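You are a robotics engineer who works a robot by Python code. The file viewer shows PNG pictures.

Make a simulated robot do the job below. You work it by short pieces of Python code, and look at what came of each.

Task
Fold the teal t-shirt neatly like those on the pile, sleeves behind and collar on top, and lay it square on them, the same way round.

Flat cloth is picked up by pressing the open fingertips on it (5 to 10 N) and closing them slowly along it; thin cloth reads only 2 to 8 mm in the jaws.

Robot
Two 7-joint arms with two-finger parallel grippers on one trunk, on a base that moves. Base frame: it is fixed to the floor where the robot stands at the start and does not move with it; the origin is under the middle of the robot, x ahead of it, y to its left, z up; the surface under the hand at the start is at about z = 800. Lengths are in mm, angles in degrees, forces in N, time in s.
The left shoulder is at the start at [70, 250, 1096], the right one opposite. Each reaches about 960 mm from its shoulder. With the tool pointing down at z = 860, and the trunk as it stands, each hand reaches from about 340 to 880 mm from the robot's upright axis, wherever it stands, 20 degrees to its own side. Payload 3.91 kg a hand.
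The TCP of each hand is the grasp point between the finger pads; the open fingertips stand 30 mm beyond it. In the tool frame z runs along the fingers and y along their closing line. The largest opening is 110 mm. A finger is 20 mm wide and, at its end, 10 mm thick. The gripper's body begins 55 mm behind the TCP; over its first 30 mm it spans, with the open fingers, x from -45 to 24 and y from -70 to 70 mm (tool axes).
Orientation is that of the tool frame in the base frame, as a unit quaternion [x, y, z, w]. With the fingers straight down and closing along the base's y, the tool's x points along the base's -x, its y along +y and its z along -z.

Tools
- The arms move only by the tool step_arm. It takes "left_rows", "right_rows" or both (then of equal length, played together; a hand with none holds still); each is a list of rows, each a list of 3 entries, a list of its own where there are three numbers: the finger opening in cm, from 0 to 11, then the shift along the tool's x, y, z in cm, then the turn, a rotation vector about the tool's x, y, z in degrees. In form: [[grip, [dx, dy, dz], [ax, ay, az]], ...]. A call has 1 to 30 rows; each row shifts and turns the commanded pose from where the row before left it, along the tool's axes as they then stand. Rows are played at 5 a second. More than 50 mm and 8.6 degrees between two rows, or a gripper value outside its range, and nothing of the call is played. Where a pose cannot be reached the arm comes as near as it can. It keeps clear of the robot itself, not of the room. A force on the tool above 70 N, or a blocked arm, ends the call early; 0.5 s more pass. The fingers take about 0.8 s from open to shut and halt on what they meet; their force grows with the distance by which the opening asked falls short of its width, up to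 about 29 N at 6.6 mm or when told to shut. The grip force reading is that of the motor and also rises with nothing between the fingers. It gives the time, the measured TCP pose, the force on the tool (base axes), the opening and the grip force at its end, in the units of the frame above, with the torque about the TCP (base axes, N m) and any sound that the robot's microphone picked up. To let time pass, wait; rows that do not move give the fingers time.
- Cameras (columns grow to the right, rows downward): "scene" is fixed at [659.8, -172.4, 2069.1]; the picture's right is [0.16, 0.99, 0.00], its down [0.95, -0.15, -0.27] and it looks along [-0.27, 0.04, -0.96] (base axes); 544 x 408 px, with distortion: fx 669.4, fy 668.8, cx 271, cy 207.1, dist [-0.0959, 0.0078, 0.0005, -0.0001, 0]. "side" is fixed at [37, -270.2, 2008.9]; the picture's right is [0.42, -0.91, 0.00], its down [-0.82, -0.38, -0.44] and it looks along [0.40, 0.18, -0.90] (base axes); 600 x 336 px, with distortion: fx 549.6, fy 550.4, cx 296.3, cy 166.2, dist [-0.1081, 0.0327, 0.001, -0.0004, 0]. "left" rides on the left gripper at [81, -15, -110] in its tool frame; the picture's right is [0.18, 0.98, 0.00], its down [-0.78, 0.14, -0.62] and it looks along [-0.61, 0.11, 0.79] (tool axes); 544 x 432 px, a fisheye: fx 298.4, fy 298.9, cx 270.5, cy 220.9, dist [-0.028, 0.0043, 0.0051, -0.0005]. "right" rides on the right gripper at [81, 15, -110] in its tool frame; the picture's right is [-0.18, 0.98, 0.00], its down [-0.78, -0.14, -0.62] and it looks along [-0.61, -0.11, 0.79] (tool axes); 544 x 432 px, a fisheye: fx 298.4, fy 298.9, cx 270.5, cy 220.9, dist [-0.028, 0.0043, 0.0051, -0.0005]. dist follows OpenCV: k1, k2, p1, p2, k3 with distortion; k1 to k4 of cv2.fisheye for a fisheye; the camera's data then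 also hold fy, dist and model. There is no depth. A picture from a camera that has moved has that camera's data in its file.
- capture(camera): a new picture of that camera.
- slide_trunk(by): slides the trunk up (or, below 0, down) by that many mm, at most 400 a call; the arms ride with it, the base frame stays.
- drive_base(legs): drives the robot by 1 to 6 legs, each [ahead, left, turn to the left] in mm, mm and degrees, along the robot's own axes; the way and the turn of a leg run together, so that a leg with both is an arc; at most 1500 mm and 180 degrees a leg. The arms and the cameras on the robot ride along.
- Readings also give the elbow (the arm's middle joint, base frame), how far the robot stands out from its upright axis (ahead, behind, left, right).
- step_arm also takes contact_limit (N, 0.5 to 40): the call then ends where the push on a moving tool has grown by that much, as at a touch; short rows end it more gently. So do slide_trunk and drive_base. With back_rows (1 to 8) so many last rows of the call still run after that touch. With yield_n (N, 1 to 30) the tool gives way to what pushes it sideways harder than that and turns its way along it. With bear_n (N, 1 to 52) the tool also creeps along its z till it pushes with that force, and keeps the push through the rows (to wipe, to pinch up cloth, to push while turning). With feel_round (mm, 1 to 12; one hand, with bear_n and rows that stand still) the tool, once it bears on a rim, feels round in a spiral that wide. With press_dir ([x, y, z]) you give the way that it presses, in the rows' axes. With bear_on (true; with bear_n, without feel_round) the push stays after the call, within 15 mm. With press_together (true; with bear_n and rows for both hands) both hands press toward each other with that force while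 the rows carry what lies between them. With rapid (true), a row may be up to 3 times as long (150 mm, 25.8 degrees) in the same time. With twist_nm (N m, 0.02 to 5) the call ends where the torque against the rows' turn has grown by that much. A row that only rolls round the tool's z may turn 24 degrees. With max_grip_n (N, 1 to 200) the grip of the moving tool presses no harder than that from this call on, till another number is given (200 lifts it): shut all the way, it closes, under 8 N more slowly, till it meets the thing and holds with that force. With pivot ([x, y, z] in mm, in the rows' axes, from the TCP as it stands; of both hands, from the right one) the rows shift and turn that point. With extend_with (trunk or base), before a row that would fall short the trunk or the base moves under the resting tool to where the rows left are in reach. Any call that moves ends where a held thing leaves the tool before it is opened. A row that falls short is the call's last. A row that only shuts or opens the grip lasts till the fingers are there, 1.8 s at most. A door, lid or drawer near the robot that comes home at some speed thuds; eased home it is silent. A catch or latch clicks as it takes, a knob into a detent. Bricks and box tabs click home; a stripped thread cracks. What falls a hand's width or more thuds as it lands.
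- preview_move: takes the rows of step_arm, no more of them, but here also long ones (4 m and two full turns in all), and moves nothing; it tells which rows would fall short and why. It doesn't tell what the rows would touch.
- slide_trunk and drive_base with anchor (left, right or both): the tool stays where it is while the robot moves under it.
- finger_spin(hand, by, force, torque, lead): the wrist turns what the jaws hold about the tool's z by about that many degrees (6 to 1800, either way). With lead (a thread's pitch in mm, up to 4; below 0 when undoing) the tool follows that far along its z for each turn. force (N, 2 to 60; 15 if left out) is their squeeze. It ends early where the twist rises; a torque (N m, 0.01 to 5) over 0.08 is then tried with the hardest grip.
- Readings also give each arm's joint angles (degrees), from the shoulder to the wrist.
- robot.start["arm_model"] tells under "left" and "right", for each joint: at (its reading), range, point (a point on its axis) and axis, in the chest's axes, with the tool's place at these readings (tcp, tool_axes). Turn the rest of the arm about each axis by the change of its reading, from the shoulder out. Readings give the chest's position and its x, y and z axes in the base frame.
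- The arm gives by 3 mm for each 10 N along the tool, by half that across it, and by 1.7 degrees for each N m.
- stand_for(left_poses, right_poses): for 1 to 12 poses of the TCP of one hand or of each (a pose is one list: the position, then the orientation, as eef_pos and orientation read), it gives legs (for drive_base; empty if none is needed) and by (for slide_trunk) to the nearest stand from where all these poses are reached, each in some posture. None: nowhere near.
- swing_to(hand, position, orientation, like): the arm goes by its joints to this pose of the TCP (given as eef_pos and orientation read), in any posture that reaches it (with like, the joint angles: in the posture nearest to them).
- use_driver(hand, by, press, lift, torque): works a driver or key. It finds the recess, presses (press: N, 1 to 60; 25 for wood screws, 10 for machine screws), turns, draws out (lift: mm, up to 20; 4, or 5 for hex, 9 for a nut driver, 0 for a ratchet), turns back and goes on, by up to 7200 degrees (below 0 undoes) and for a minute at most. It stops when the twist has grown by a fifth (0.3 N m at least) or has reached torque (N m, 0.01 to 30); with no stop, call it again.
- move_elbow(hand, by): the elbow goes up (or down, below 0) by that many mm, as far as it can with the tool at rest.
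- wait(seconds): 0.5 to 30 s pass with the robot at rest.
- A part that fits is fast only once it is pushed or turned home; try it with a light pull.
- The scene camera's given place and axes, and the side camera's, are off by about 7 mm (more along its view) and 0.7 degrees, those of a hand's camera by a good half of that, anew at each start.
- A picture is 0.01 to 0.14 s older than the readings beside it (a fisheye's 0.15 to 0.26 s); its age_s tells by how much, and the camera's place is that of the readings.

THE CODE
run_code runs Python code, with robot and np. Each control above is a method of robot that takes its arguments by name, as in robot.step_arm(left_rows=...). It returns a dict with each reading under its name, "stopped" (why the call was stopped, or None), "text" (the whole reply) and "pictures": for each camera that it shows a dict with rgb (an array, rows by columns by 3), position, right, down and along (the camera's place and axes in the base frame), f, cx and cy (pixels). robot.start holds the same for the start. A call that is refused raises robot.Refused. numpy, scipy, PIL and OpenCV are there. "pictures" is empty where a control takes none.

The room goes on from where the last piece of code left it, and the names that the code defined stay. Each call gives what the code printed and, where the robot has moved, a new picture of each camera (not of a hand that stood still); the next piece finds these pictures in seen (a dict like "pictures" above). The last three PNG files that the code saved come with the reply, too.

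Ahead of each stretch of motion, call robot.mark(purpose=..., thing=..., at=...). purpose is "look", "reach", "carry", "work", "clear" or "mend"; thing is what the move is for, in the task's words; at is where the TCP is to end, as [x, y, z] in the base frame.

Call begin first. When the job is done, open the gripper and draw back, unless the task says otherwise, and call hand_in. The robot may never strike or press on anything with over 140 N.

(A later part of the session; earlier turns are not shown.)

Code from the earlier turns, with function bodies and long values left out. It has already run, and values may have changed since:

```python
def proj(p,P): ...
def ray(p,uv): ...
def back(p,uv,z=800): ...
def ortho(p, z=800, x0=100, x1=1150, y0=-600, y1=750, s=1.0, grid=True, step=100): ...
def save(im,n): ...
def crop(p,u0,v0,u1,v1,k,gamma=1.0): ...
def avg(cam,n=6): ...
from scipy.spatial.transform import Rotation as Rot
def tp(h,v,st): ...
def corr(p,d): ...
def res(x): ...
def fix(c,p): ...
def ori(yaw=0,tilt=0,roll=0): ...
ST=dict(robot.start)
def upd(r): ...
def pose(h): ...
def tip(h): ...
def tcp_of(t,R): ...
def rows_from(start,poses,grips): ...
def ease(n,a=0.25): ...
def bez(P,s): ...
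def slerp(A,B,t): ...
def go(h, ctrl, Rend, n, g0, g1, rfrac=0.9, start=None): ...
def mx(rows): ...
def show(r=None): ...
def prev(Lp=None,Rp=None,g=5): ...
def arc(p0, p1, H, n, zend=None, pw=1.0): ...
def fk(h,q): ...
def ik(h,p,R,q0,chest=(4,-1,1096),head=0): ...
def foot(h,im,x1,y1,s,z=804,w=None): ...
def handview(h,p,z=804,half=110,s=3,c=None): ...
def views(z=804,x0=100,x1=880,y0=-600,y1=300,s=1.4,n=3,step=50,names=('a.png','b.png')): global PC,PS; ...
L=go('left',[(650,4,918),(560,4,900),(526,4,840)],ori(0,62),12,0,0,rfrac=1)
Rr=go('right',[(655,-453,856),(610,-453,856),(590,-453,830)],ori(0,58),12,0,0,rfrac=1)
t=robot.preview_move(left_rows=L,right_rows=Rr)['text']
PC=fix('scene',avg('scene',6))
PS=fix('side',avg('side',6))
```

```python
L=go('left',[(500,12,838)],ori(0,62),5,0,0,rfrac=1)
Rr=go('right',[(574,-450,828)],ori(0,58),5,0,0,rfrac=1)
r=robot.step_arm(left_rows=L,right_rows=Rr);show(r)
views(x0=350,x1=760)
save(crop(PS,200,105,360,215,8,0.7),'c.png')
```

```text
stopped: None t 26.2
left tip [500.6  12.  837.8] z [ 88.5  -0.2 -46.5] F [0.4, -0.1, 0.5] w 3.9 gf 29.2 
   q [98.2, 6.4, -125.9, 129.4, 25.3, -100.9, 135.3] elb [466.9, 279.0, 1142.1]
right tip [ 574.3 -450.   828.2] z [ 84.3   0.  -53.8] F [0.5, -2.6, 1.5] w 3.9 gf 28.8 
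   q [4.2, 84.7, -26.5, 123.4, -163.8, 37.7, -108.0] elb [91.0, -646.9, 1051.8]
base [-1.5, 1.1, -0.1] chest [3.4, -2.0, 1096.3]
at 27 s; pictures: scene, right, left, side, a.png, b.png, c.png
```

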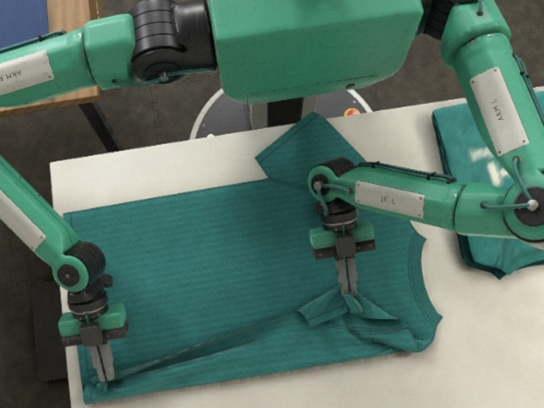

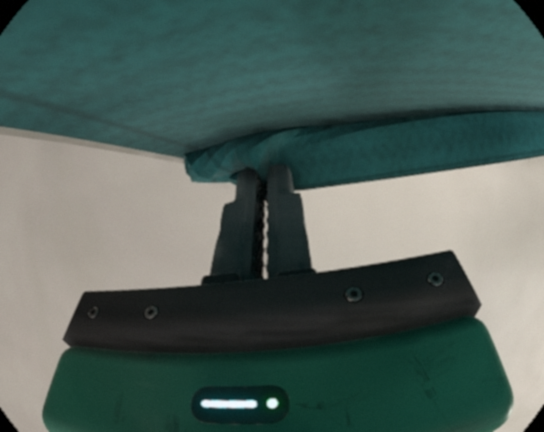

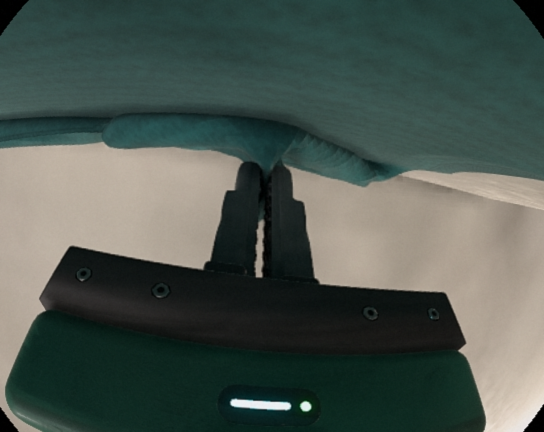

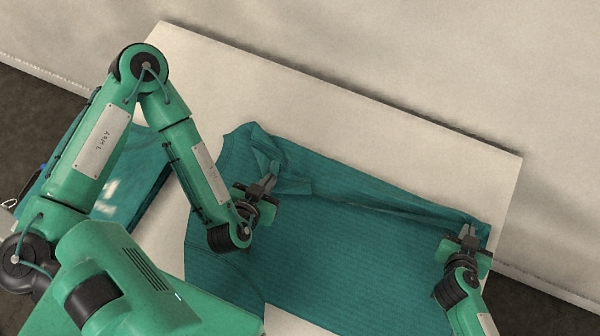

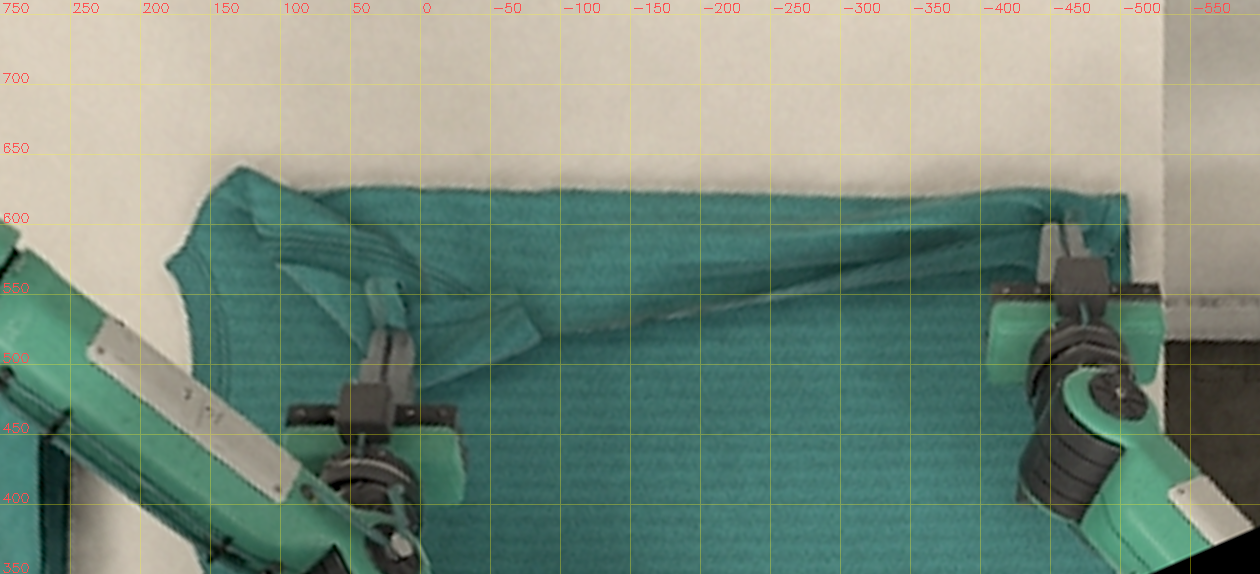

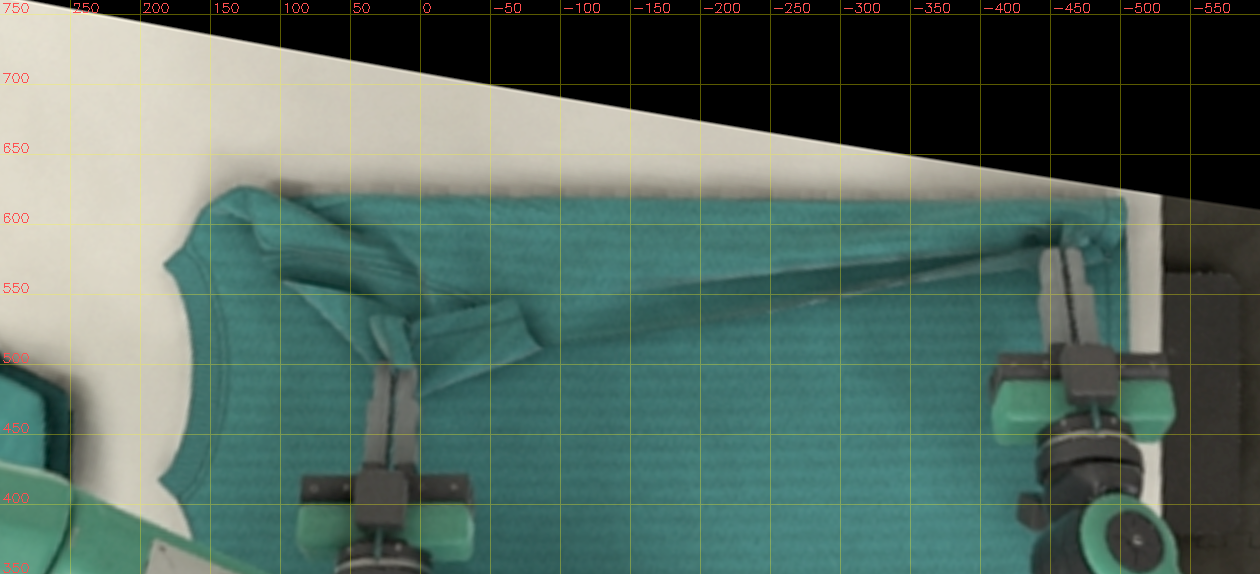

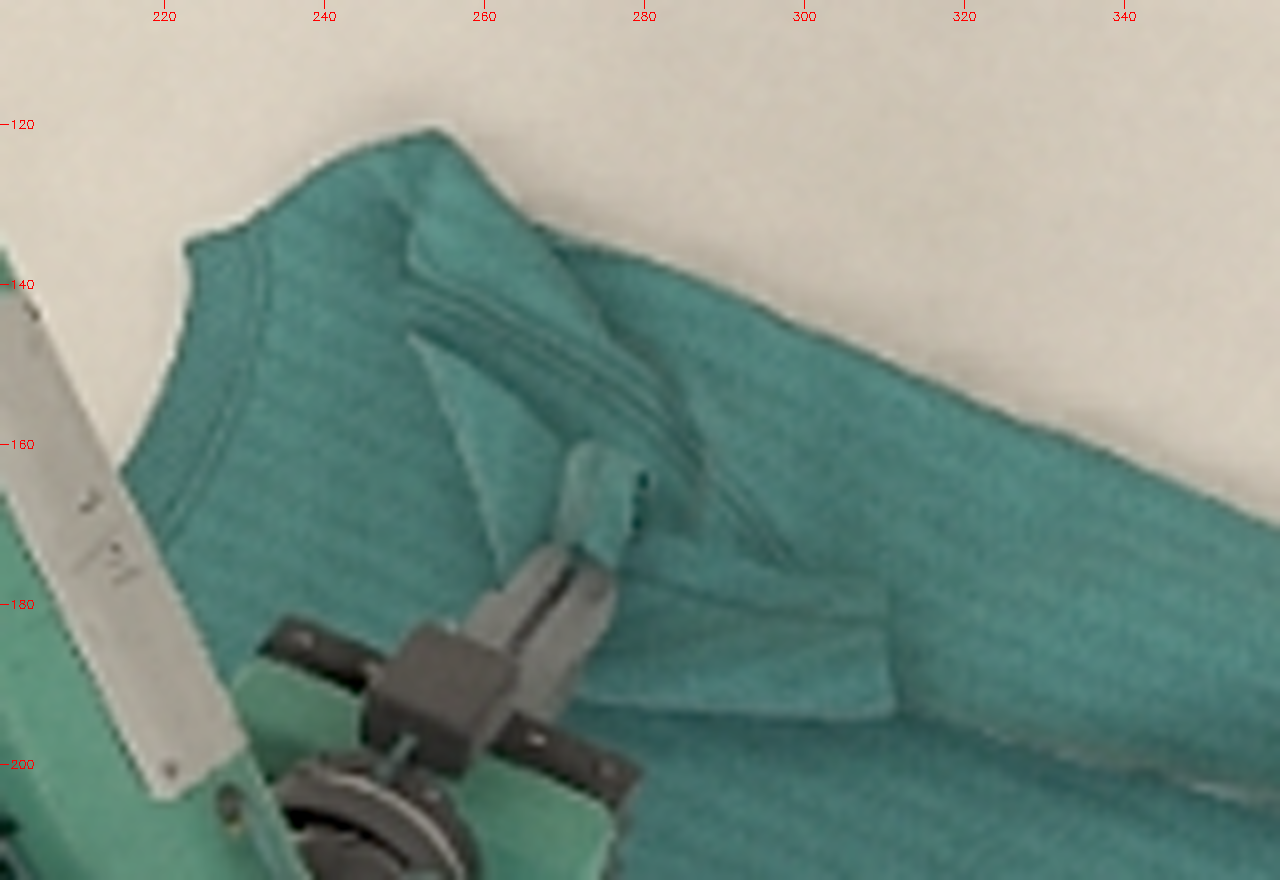

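```python
robot.mark(purpose='clear',thing='far side of the teal t-shirt',at=[440,12,950])
def rel(h,g,n,d):
    R=pose(h)[1];v=R.inv().apply(np.array(d,float))/10/n
    return [[g*(i+1)/n,list(map(float,v)),[0,0,0]] for i in range(n)]
def after(h,rows):
    p,R=pose(h)
    for g,d,w in rows: p=p+R.apply(np.array(d)*10);R=R*Rot.from_rotvec(np.radians(w))
    return p,R
L=rel('left',4.5,4,(-8,0,0));Rr=rel('right',4.5,4,(-8,0,1))
L+=go('left',[(450,12,845),(450,8,900),(455,5,935)],ori(0,42),8,4.5,4.5,start=after('left',L))
Rr+=go('right',[(525,-452,838),(525,-460,900),(530,-470,935)],ori(0,40),8,4.5,4.5,start=after('right',Rr))
print(mx(L),mx(Rr));t=robot.preview_move(left_rows=L,right_rows=Rr)['text'];print(t)
if t.startswith('every'):
    r=robot.step_arm(left_rows=L,right_rows=Rr);show(r)
    views(x0=100,x1=760)
```

```text
(np.float64(18.25719773301195), np.float64(3.3005021196486806)) (np.float64(19.21923410001063), np.float64(2.8486423346839818))
every row is in reach
stopped: None t 30.0
left tip [454.9   4.8 935.4] z [ 66.7  -0.2 -74.5] F [0.1, 0.2, 0.3] w 44.8 gf 0.0 
   q [107.1, 14.7, -102.4, 134.1, 59.8, -93.8, 121.1] elb [445.9, 332.8, 1206.9]
right tip [ 529.7 -470.5  933.9] z [ 64.7   0.  -76.2] F [0.4, -1.8, 1.1] w 44.8 gf 0.1 
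   q [-6.7, 130.2, -19.1, 126.6, -123.1, 17.4, -106.1] elb [117.8, -560.0, 1345.1]
base [-1.5, 1.1, -0.1] chest [3.1, -1.8, 1095.4]
at 30 s; pictures: scene, right, left, side, a.png, b.png
```

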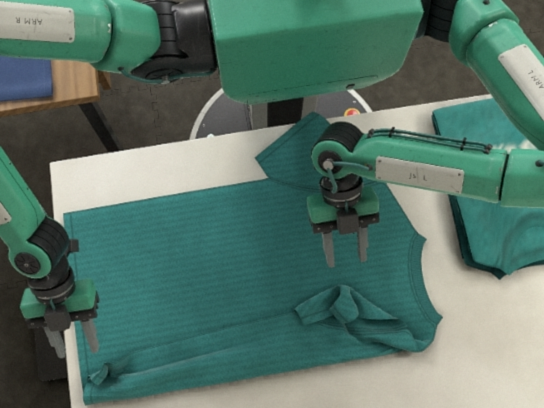

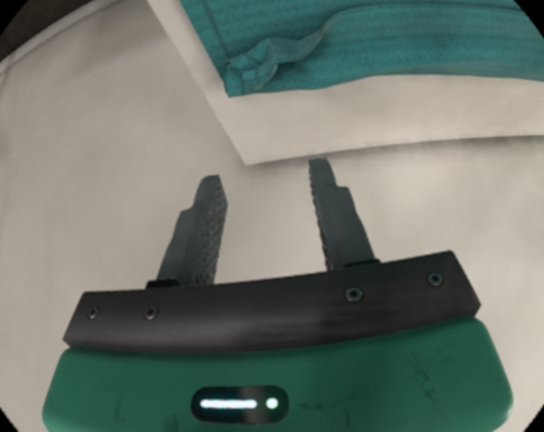

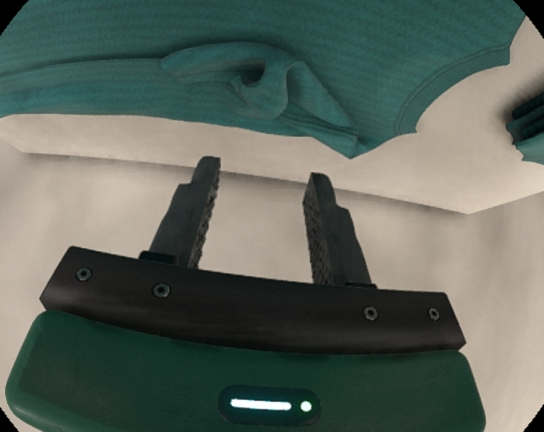

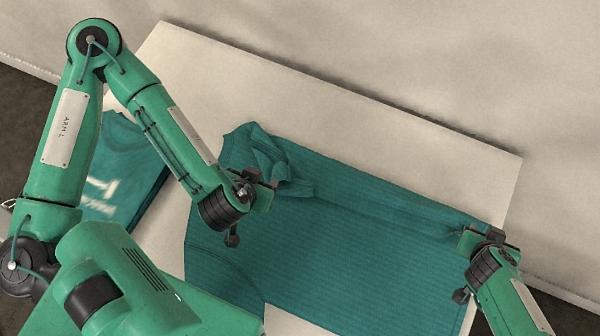

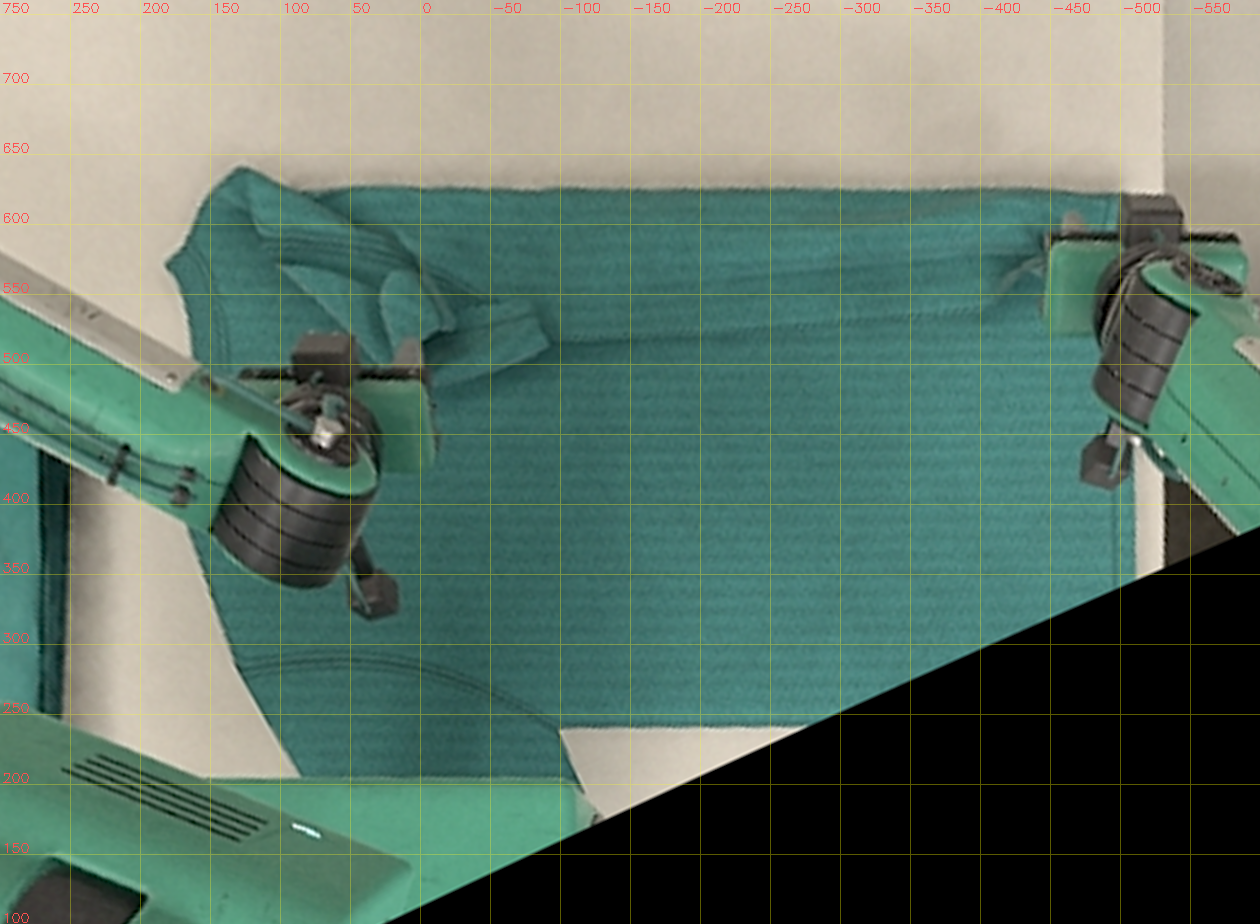

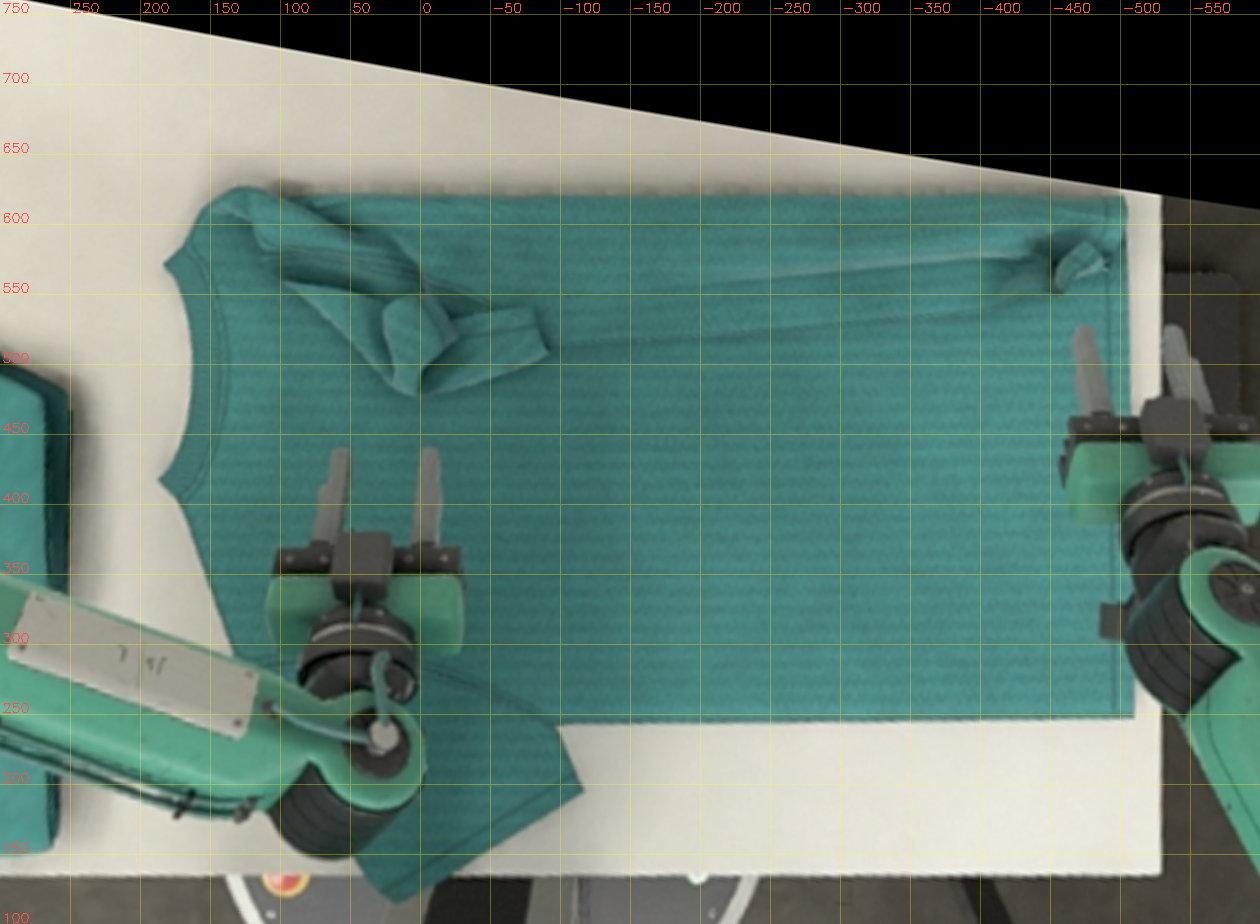

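```python
PL=avg('left',5);PR=avg('right',5);PC=fix('scene',avg('scene',6))
save(crop(PL,130,10,430,180,4,0.6),'a.png')
save(crop(PR,170,0,420,120,5,0.7),'b.png')
save(np.vstack([crop(PC,270,265,460,375,7,0.7),crop(PC,60,335,250,408,7,0.7)]),'c.png')
```

```text
at 30 s; pictures: a.png, b.png, c.png
```

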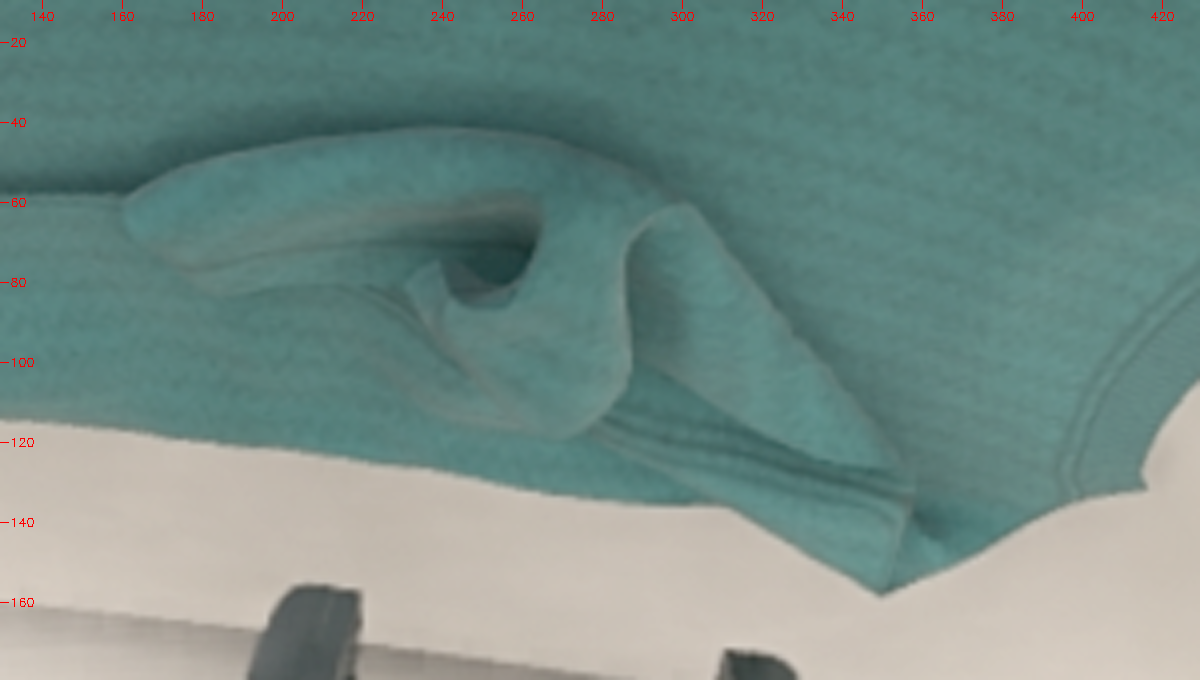

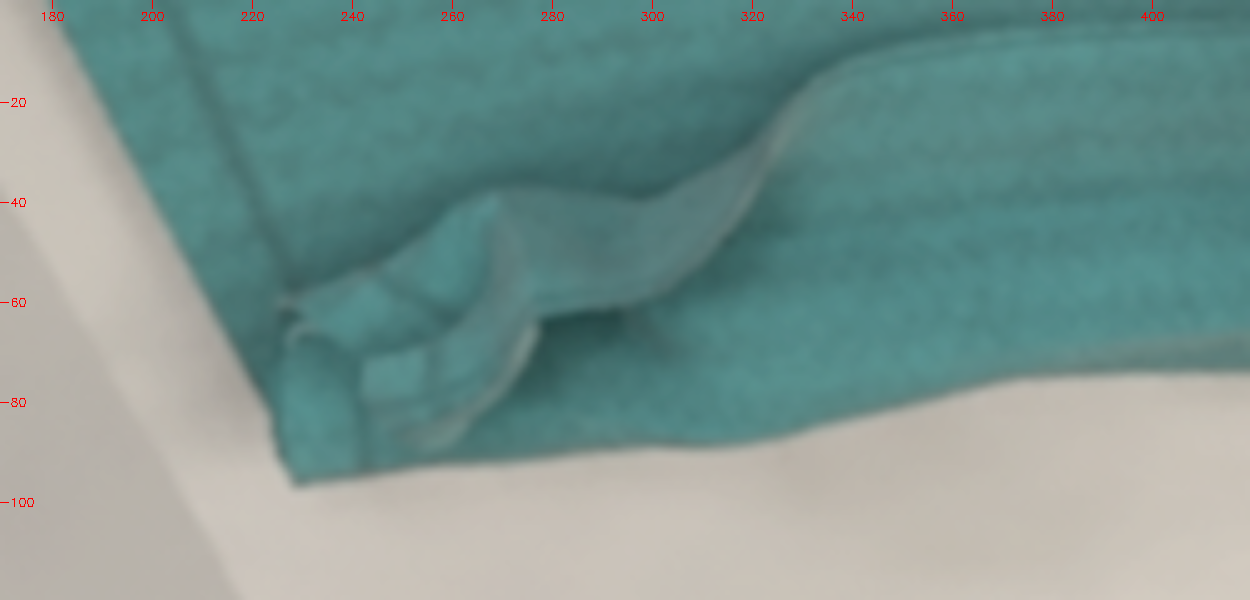

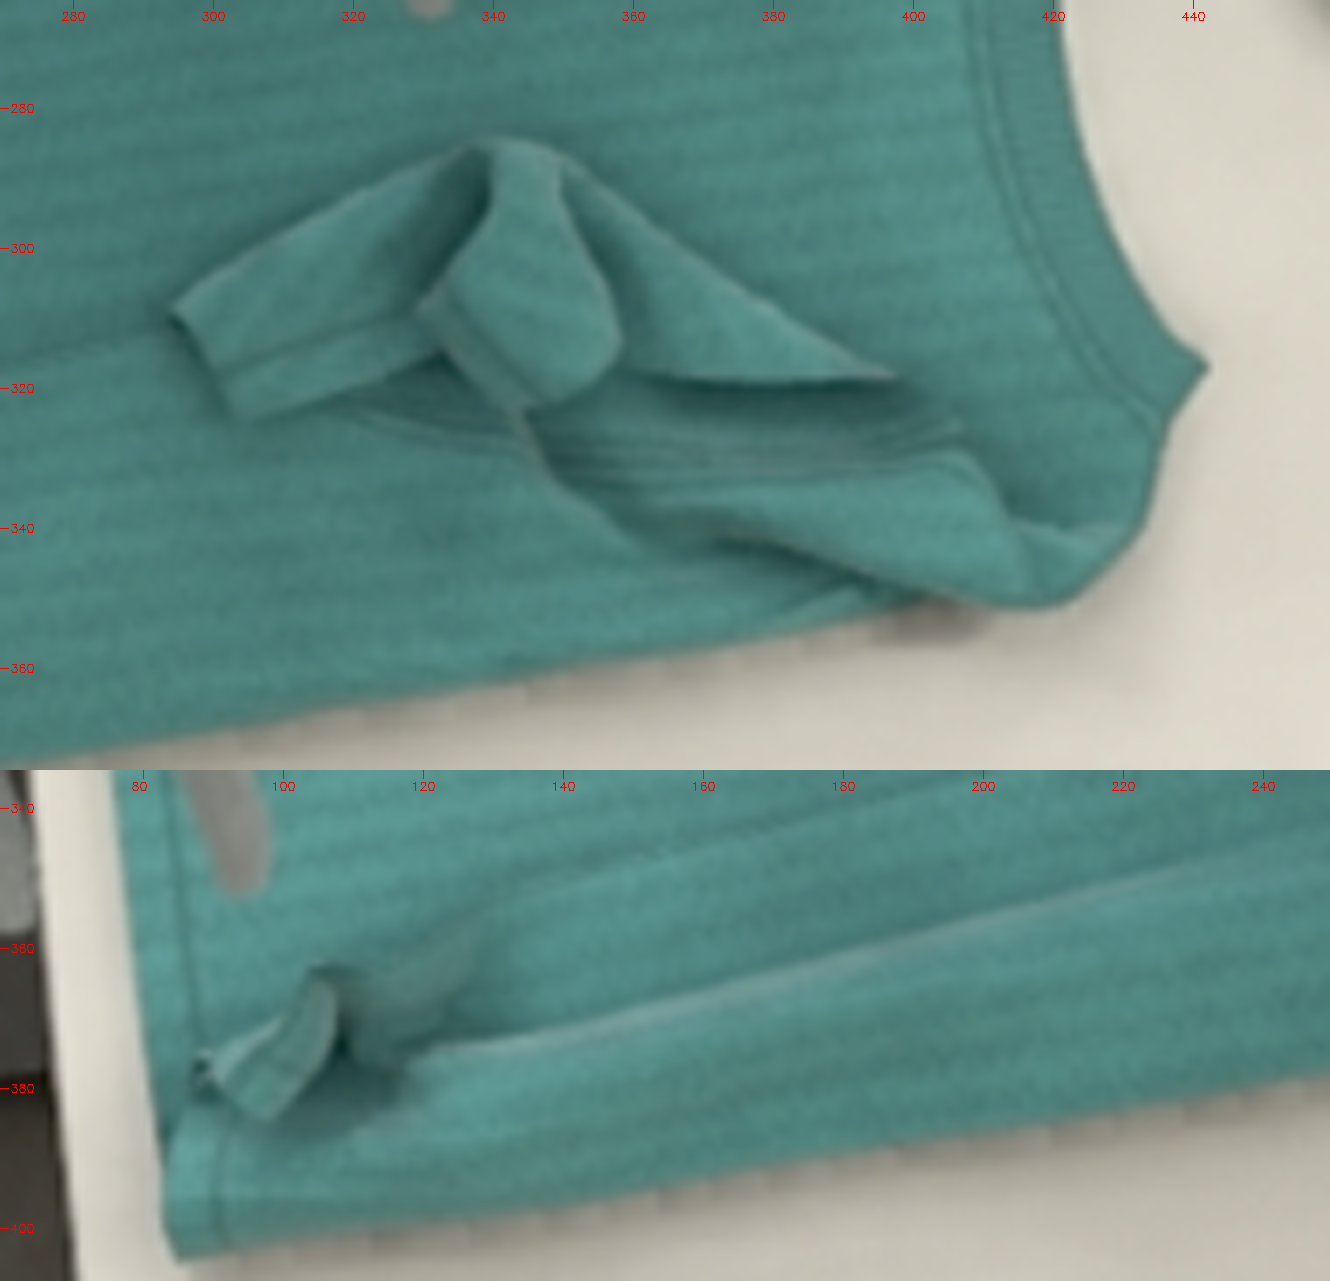

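```python
def tri(*obs):
    A=np.zeros((3,3));b=np.zeros(3);Ls=[]
    for p,uv in obs:
        v=ray(p,uv)[0];v/=np.linalg.norm(v);M=np.eye(3)-np.outer(v,v);o=np.array(p['position']);A+=M;b+=M@o;Ls.append((M,o))
    X=np.linalg.solve(A,b);return X,round(float(max(np.linalg.norm(M@(X-o)) for M,o in Ls)),1)
PS=fix('side',avg('side',6))
print('tip',tri((PL,(270,119)),(PC,(343.5,323))))
print('tip side',tri((PL,(287,100)),(PC,(358,313))))
print('cuff',tri((PL,(231,80)),(PC,(329.5,309))))
print('neck of cone',tri((PL,(276,65)),(PC,(344.5,290))))
print('cuff low corner',tri((PL,(184,84)),(PC,(303,324.5))))
print('armpit',tri((PL,(160,61)),(PC,(294,309))))
print('shoulder loop',tri((PL,(350,158)),(PC,(417,351))))
print('collar',tri((PL,(416,132)),(PC,(442.5,317))))
print('hem corner',tri((PR,(253,89)),(PC,(98,384))))
print('hem b',tri((PR,(268,39)),(PC,(105,363))))
print('hem c',tri((PR,(277,63)),(PC,(107.5,370))))
print('hem d',tri((PR,(226,60)),(PC,(87.5,375.5))))
print('hem fold',tri((PR,(228,97)),(PC,(85,404.5))))
```

```text
tip (array([553.6,  -1.1, 839.4]), 7.8)
tip side (array([538.8,  21.1, 824.9]), 2.1)
cuff (array([521.8, -31.4, 824.6]), 3.6)
neck of cone (array([491.8,   4. , 823.6]), 2.9)
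cuff low corner (array([541.8, -81.7, 820.2]), 0.4)
armpit (array([508.9, -96.8, 820.1]), 4.4)
shoulder loop (array([626.2, 116.5, 831.1]), 1.0)
collar (array([571.8, 184.8, 800.9]), 0.1)
hem corner (array([ 588.1, -474.9,  823.3]), 5.4)
hem b (array([ 550.7, -457.8,  802.8]), 0.7)
hem c (array([ 565.6, -452.8,  818.2]), 2.4)
hem d (array([ 568. , -495.5,  800. ]), 2.6)
hem fold (array([ 619.7, -506.4,  802.9]), 4.0)
at 30 s; pictures: none, as the robot has not moved
```

```python
from scipy.interpolate import PchipInterpolator as PCH
def path(h,keys,start=None,g0=None):
    # keys: (row, fingertip, orientation, opening cm)
    p,R=start or pose(h);g0=ST[h+'_gripper_width']/10 if g0 is None else g0
    K=[(0,p+R.apply([0,0,30]),R,g0)]+list(keys)
    t=[-1]+[k[0] for k in K]+[K[-1][0]+1];K=[K[0]]+K+[K[-1]]
    n=np.arange(1,t[-2]+1)
    T=PCH(t,np.array([k[1] for k in K],float))(n);G=PCH(t,[k[3] for k in K])(n)
    Q=[]
    for k in K:
        q=k[2].as_quat();Q.append(q if not Q or q@Q[-1]>0 else -q)
    Rs=[Rot.from_quat(q) for q in PCH(t,np.array(Q))(n)]
    return rows_from((p,R),[(tcp_of(a,b),b) for a,b in zip(T,Rs)],list(np.clip(G,0,11)))
def run(L=None,Rr=None,**kw):
    a={}
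    if L is not None:a['left_rows']=L;print('L',np.round(mx(L),1))
    if Rr is not None:a['right_rows']=Rr;print('R',np.round(mx(Rr),1))
    t=robot.preview_move(**a)['text']
    if not t.startswith('every'): print('NOT RUN:',t);return None
    r=robot.step_arm(**a,**kw);show(r);return r
robot.mark(purpose='work',thing='smooth the folded-in far sleeve and hem corner of the teal t-shirt',at=[365,35,900])
L=path('left',[(5,(600,28,890),ori(0,20),6.5),(8,(648,35,835),ori(0,12),7),(11,(605,35,817),ori(0,10),7),(14,(555,35,812),ori(0,10),7),(23,(395,33,811),ori(0,10),7),(27,(365,30,870),ori(0,10),7)])
Rr=path('right',[(5,(605,-464,885),ori(0,24),2.6),(8,(632,-461,830),ori(0,16),2),(11,(608,-463,815),ori(0,14),2),(14,(580,-466,808),ori(0,14),2),(23,(495,-478,806),ori(0,14),2),(27,(465,-478,870),ori(0,14),2)])
r=run(L,Rr)
if r: views(x0=100,x1=760)
```

```text
L [42.1  5.7]
R [24.7  4.3]
stopped: None t 36.1
left tip [364.8  30.7 869.8] z [ 17.5  -0.4 -98.5] F [0.1, 0.1, 0.0] w 68.9 gf 0.1 
   q [98.4, 21.3, -98.9, 134.9, 81.8, -84.2, 114.2] elb [446.0, 377.1, 1149.1]
right tip [ 464.7 -478.1  870.4] z [ 24.2   0.2 -97. ] F [0.3, -0.8, 0.4] w 20.4 gf 0.1 
   q [-12.7, 127.5, -14.8, 122.3, -77.2, 35.6, -150.1] elb [141.1, -569.9, 1326.0]
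base [-1.5, 1.1, -0.1] chest [3.4, -1.3, 1096.3]
at 36 s; pictures: scene, right, left, side, a.png, b.png
```

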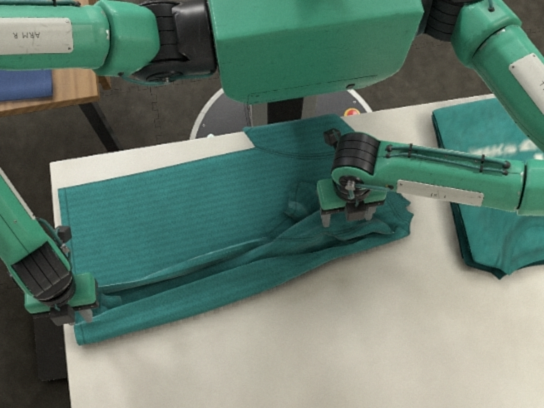

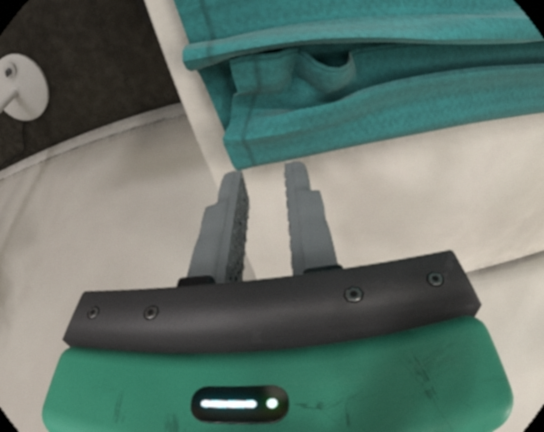

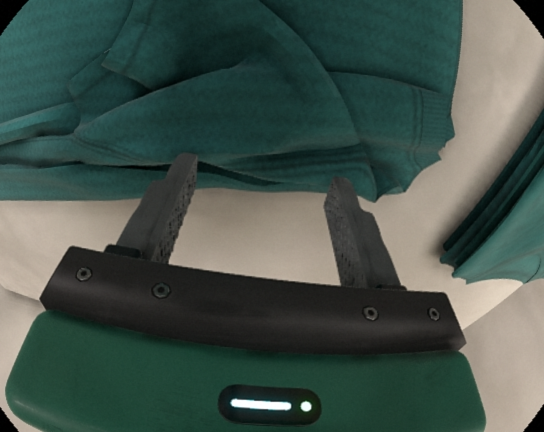

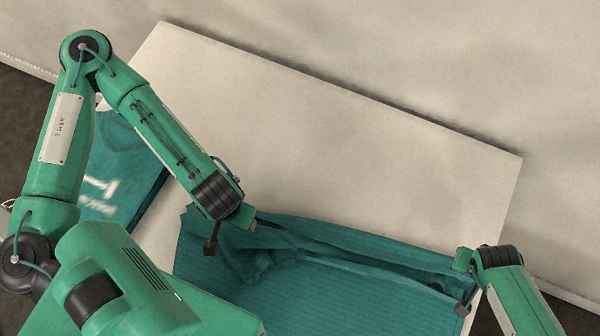

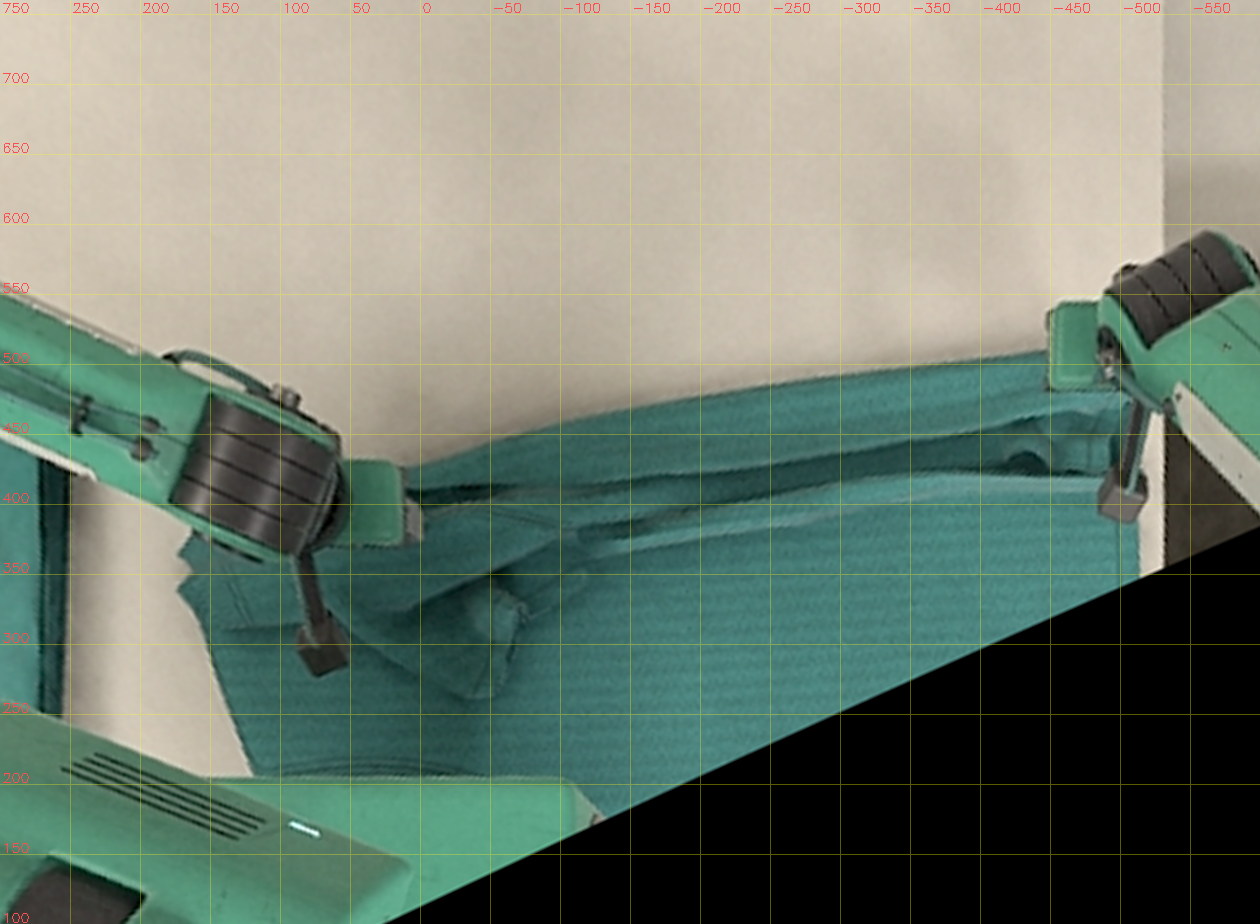

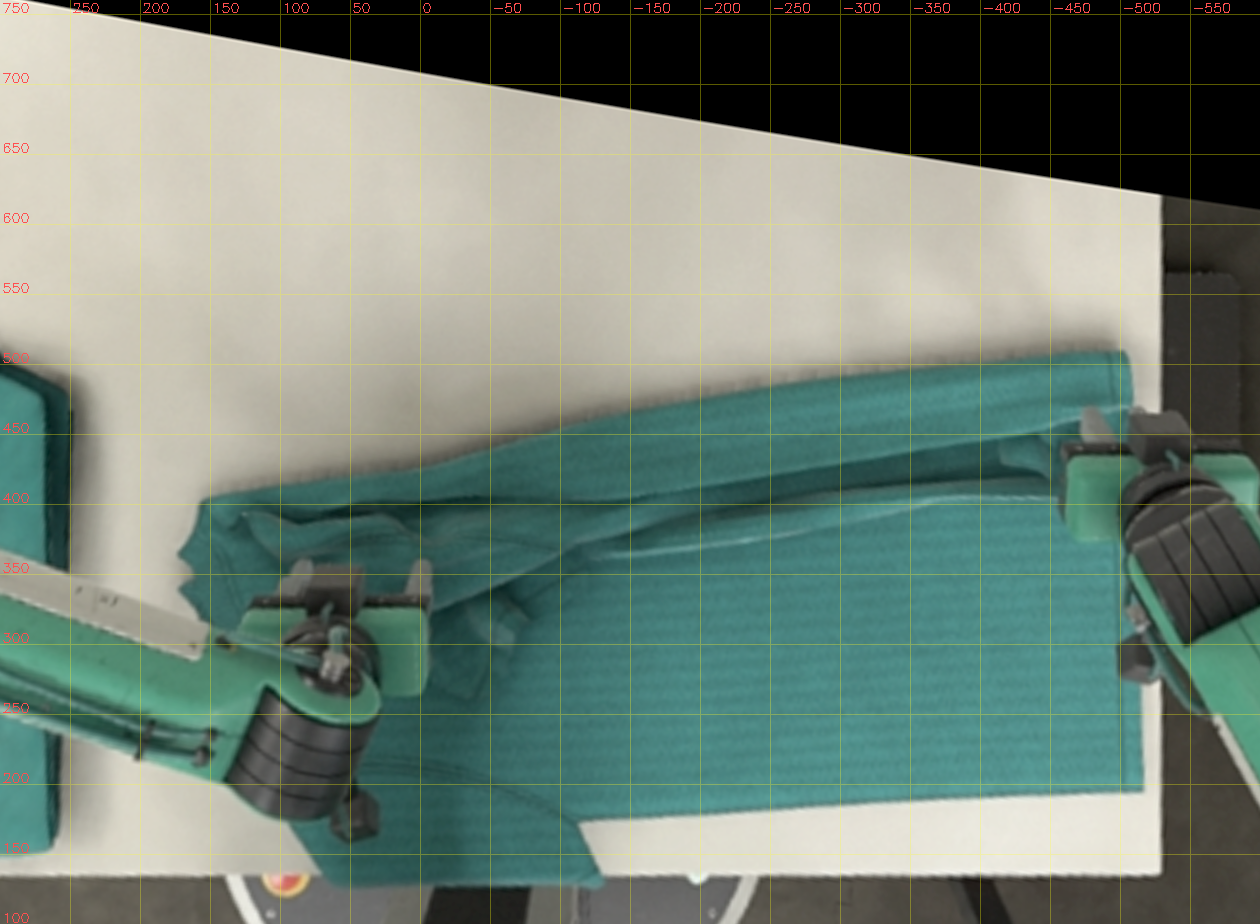

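```python
PL=avg('left',5);PR=avg('right',5);PC=fix('scene',avg('scene',6));PS=fix('side',avg('side',6))
save(np.vstack([crop(PL,0,0,520,220,2.5,0.6),crop(PR,24,0,544,200,2.5,0.7)]),'a.png')
save(crop(PS,160,180,490,336,4,0.7),'b.png')
save(crop(PC,45,105,430,355,3.5,0.7),'c.png')
```

```text
at 36 s; pictures: a.png, b.png, c.png
```

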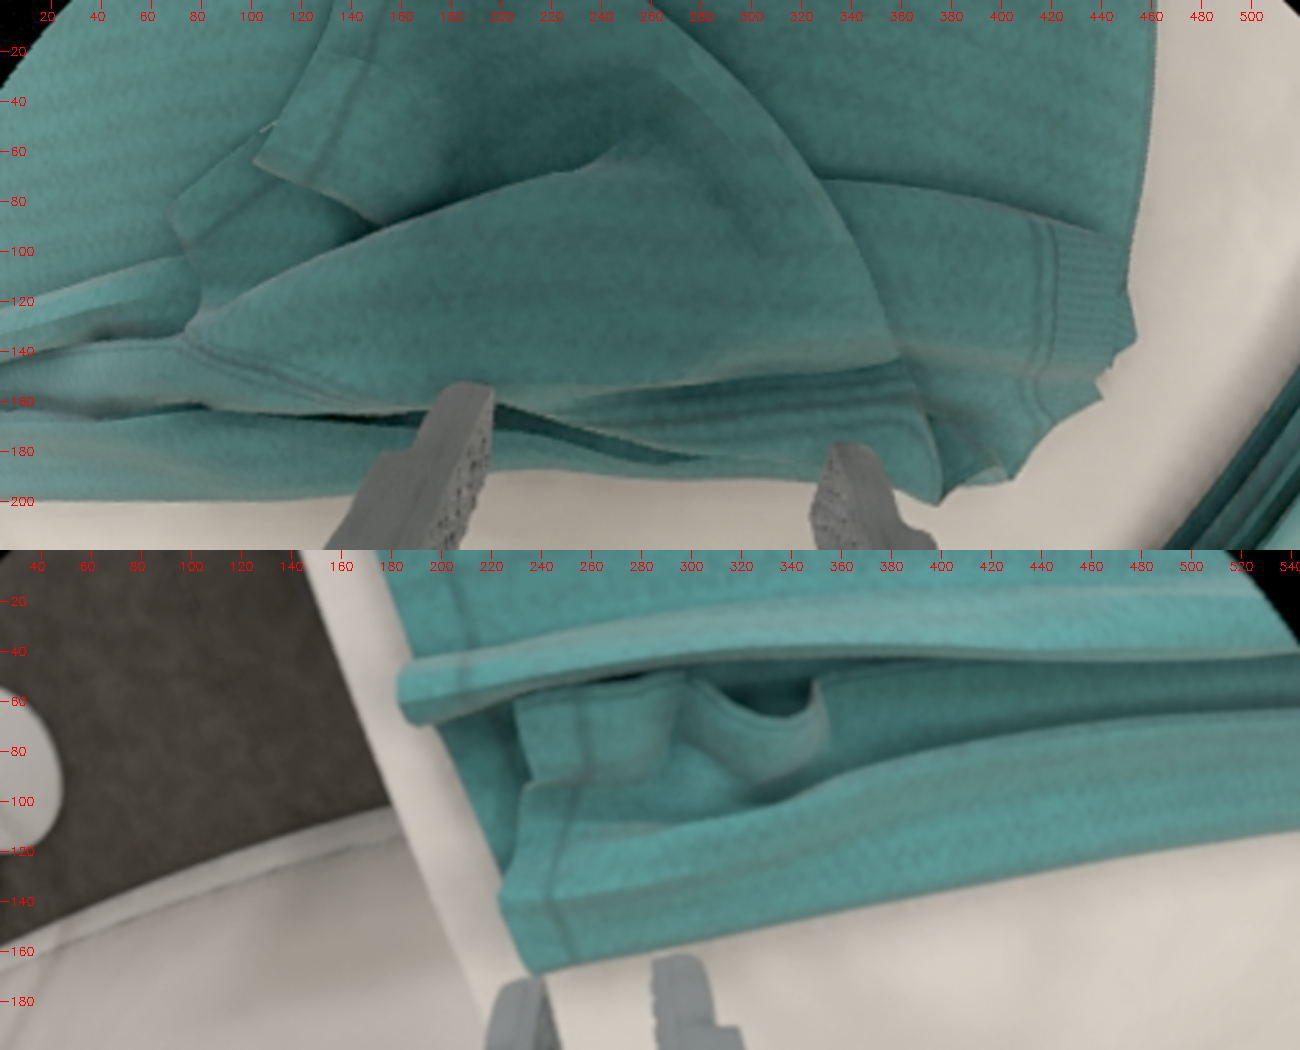

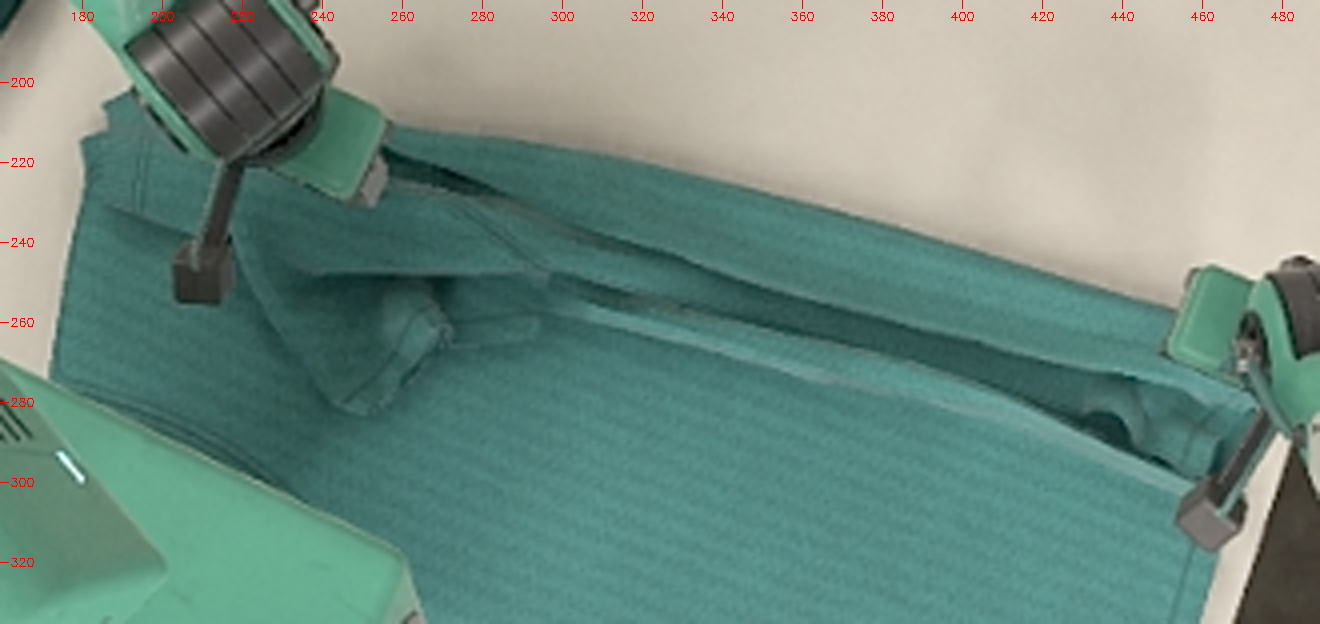

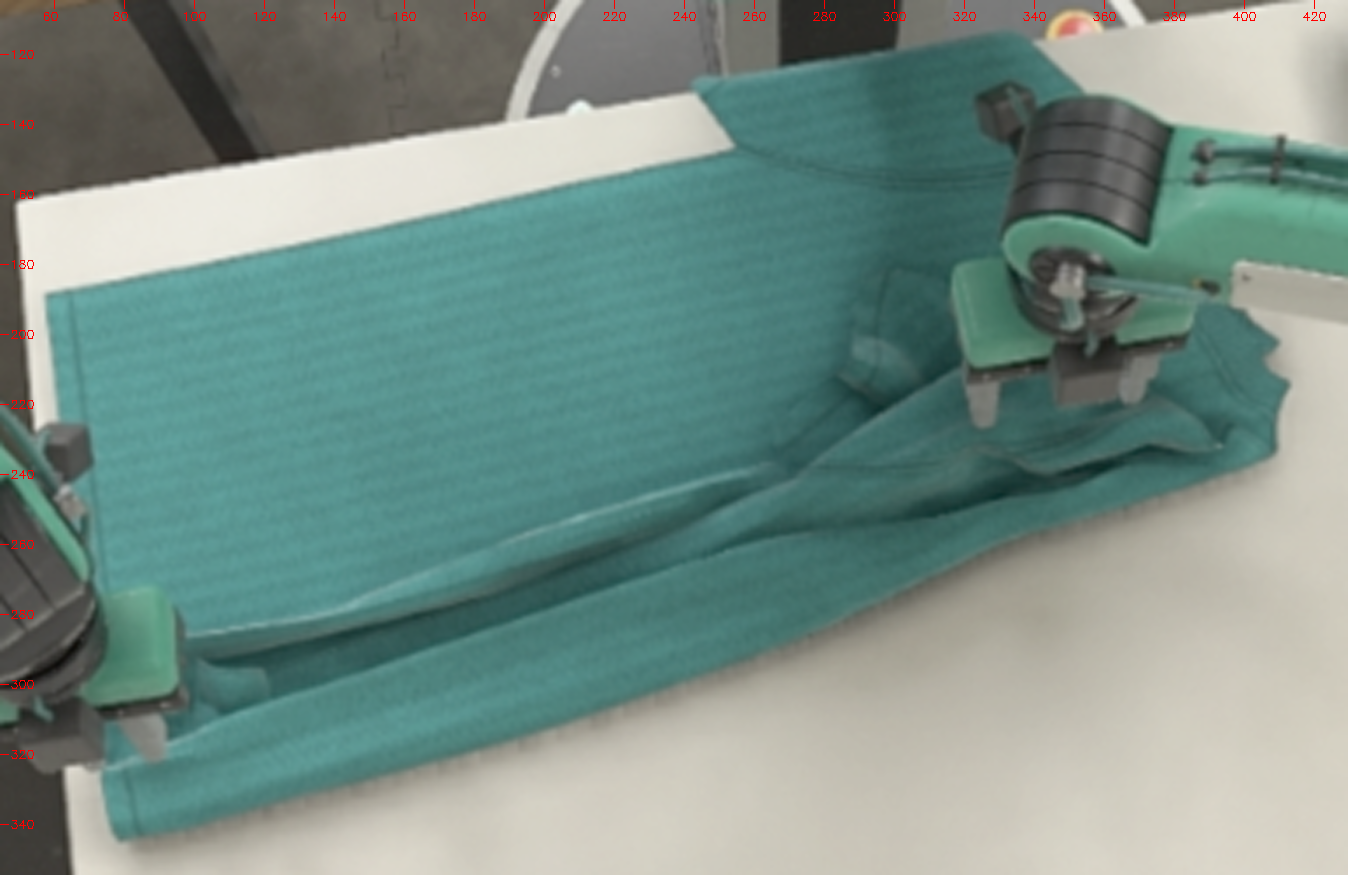

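```python
print('white mark',tri((PL,(106.7,50.3)),(PS,(270.3,263.8))))
print('cuff loop corner',tri((PL,(100.7,64.3)),(PC,(283.4,211.6))))
print('cuff low',tri((PL,(66.7,85.1)),(PS,(294.5,262))))
print('armpit',tri((PL,(73.9,133.5)),(PS,(295.8,248.3)),(PC,(271.6,238.8))))
print('sleeve tip',tri((PS,(247,282.5)),(PC,(300.2,181.1))))
print('pleat apex',tri((PL,(259.5,57.5)),(PS,(234.5,247.5))))
print('shoulder loop',tri((PL,(374.3,201.5)),(PC,(393.5,232.5))))
print('fold corner',tri((PL,(404.3,191.5)),(PC,(409.5,233))))
print('collar a',tri((PL,(440.7,159.5)),(PC,(412.8,214))))
print('collar b',tri((PL,(454.3,134.7)),(PC,(409.8,202))))
print('hem fold',tri((PR,(237,169)),(PC,(78,344))))
print('hem crest',tri((PR,(223,138)),(PC,(74,324))))
print('hem corner',tri((PR,(229.9,59.5)),(PS,(461,298))))
print('hem valley',tri((PR,(236,93)),(PS,(466,289))))
print('hem loop top',tri((PR,(335,67)),(PS,(437,282.5))))
g=lambda im:((im/255.)**0.65*255).astype(np.uint8)
save(np.hstack([g(ortho(p,812,230,440,-140,0,3,step=20))[:625,:415] for p in (PL,PS,PC)]),'a.png')
save(np.hstack([g(ortho(p,810,380,530,-530,-390,3,step=20))[:445,:415] for p in (PR,PS,PC)]),'b.png')
```

```text
white mark (array([312.5, -77.5, 834.8]), 2.2)
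cuff loop corner (array([322.3, -82.4, 831.7]), 2.6)
cuff low (array([ 341.8, -122.8,  821.8]), 2.3)
armpit (array([ 372.5, -113.2,  834.6]), 2.0)
sleeve tip (array([261. , -39.2, 803.9]), 4.5)
pleat apex (array([315.4,  14. , 822.2]), 2.4)
shoulder loop (array([400.5, 119.4, 831. ]), 1.0)
fold corner (array([401.9, 155.9, 808.1]), 0.6)
collar a (array([363.1, 173.9, 803.6]), 1.3)
collar b (array([337.4, 174.1, 802.3]), 1.6)
hem fold (array([ 507.8, -506.3,  805.5]), 3.0)
hem crest (array([ 470.3, -507.6,  812.8]), 2.4)
hem corner (array([ 485.6, -524.1,  614.1]), 3.6)
hem valley (array([ 471. , -505.4,  744.5]), 1.7)
hem loop top (array([ 431.9, -428.7,  813.8]), 3.0)
at 36 s; pictures: a.png, b.png
```

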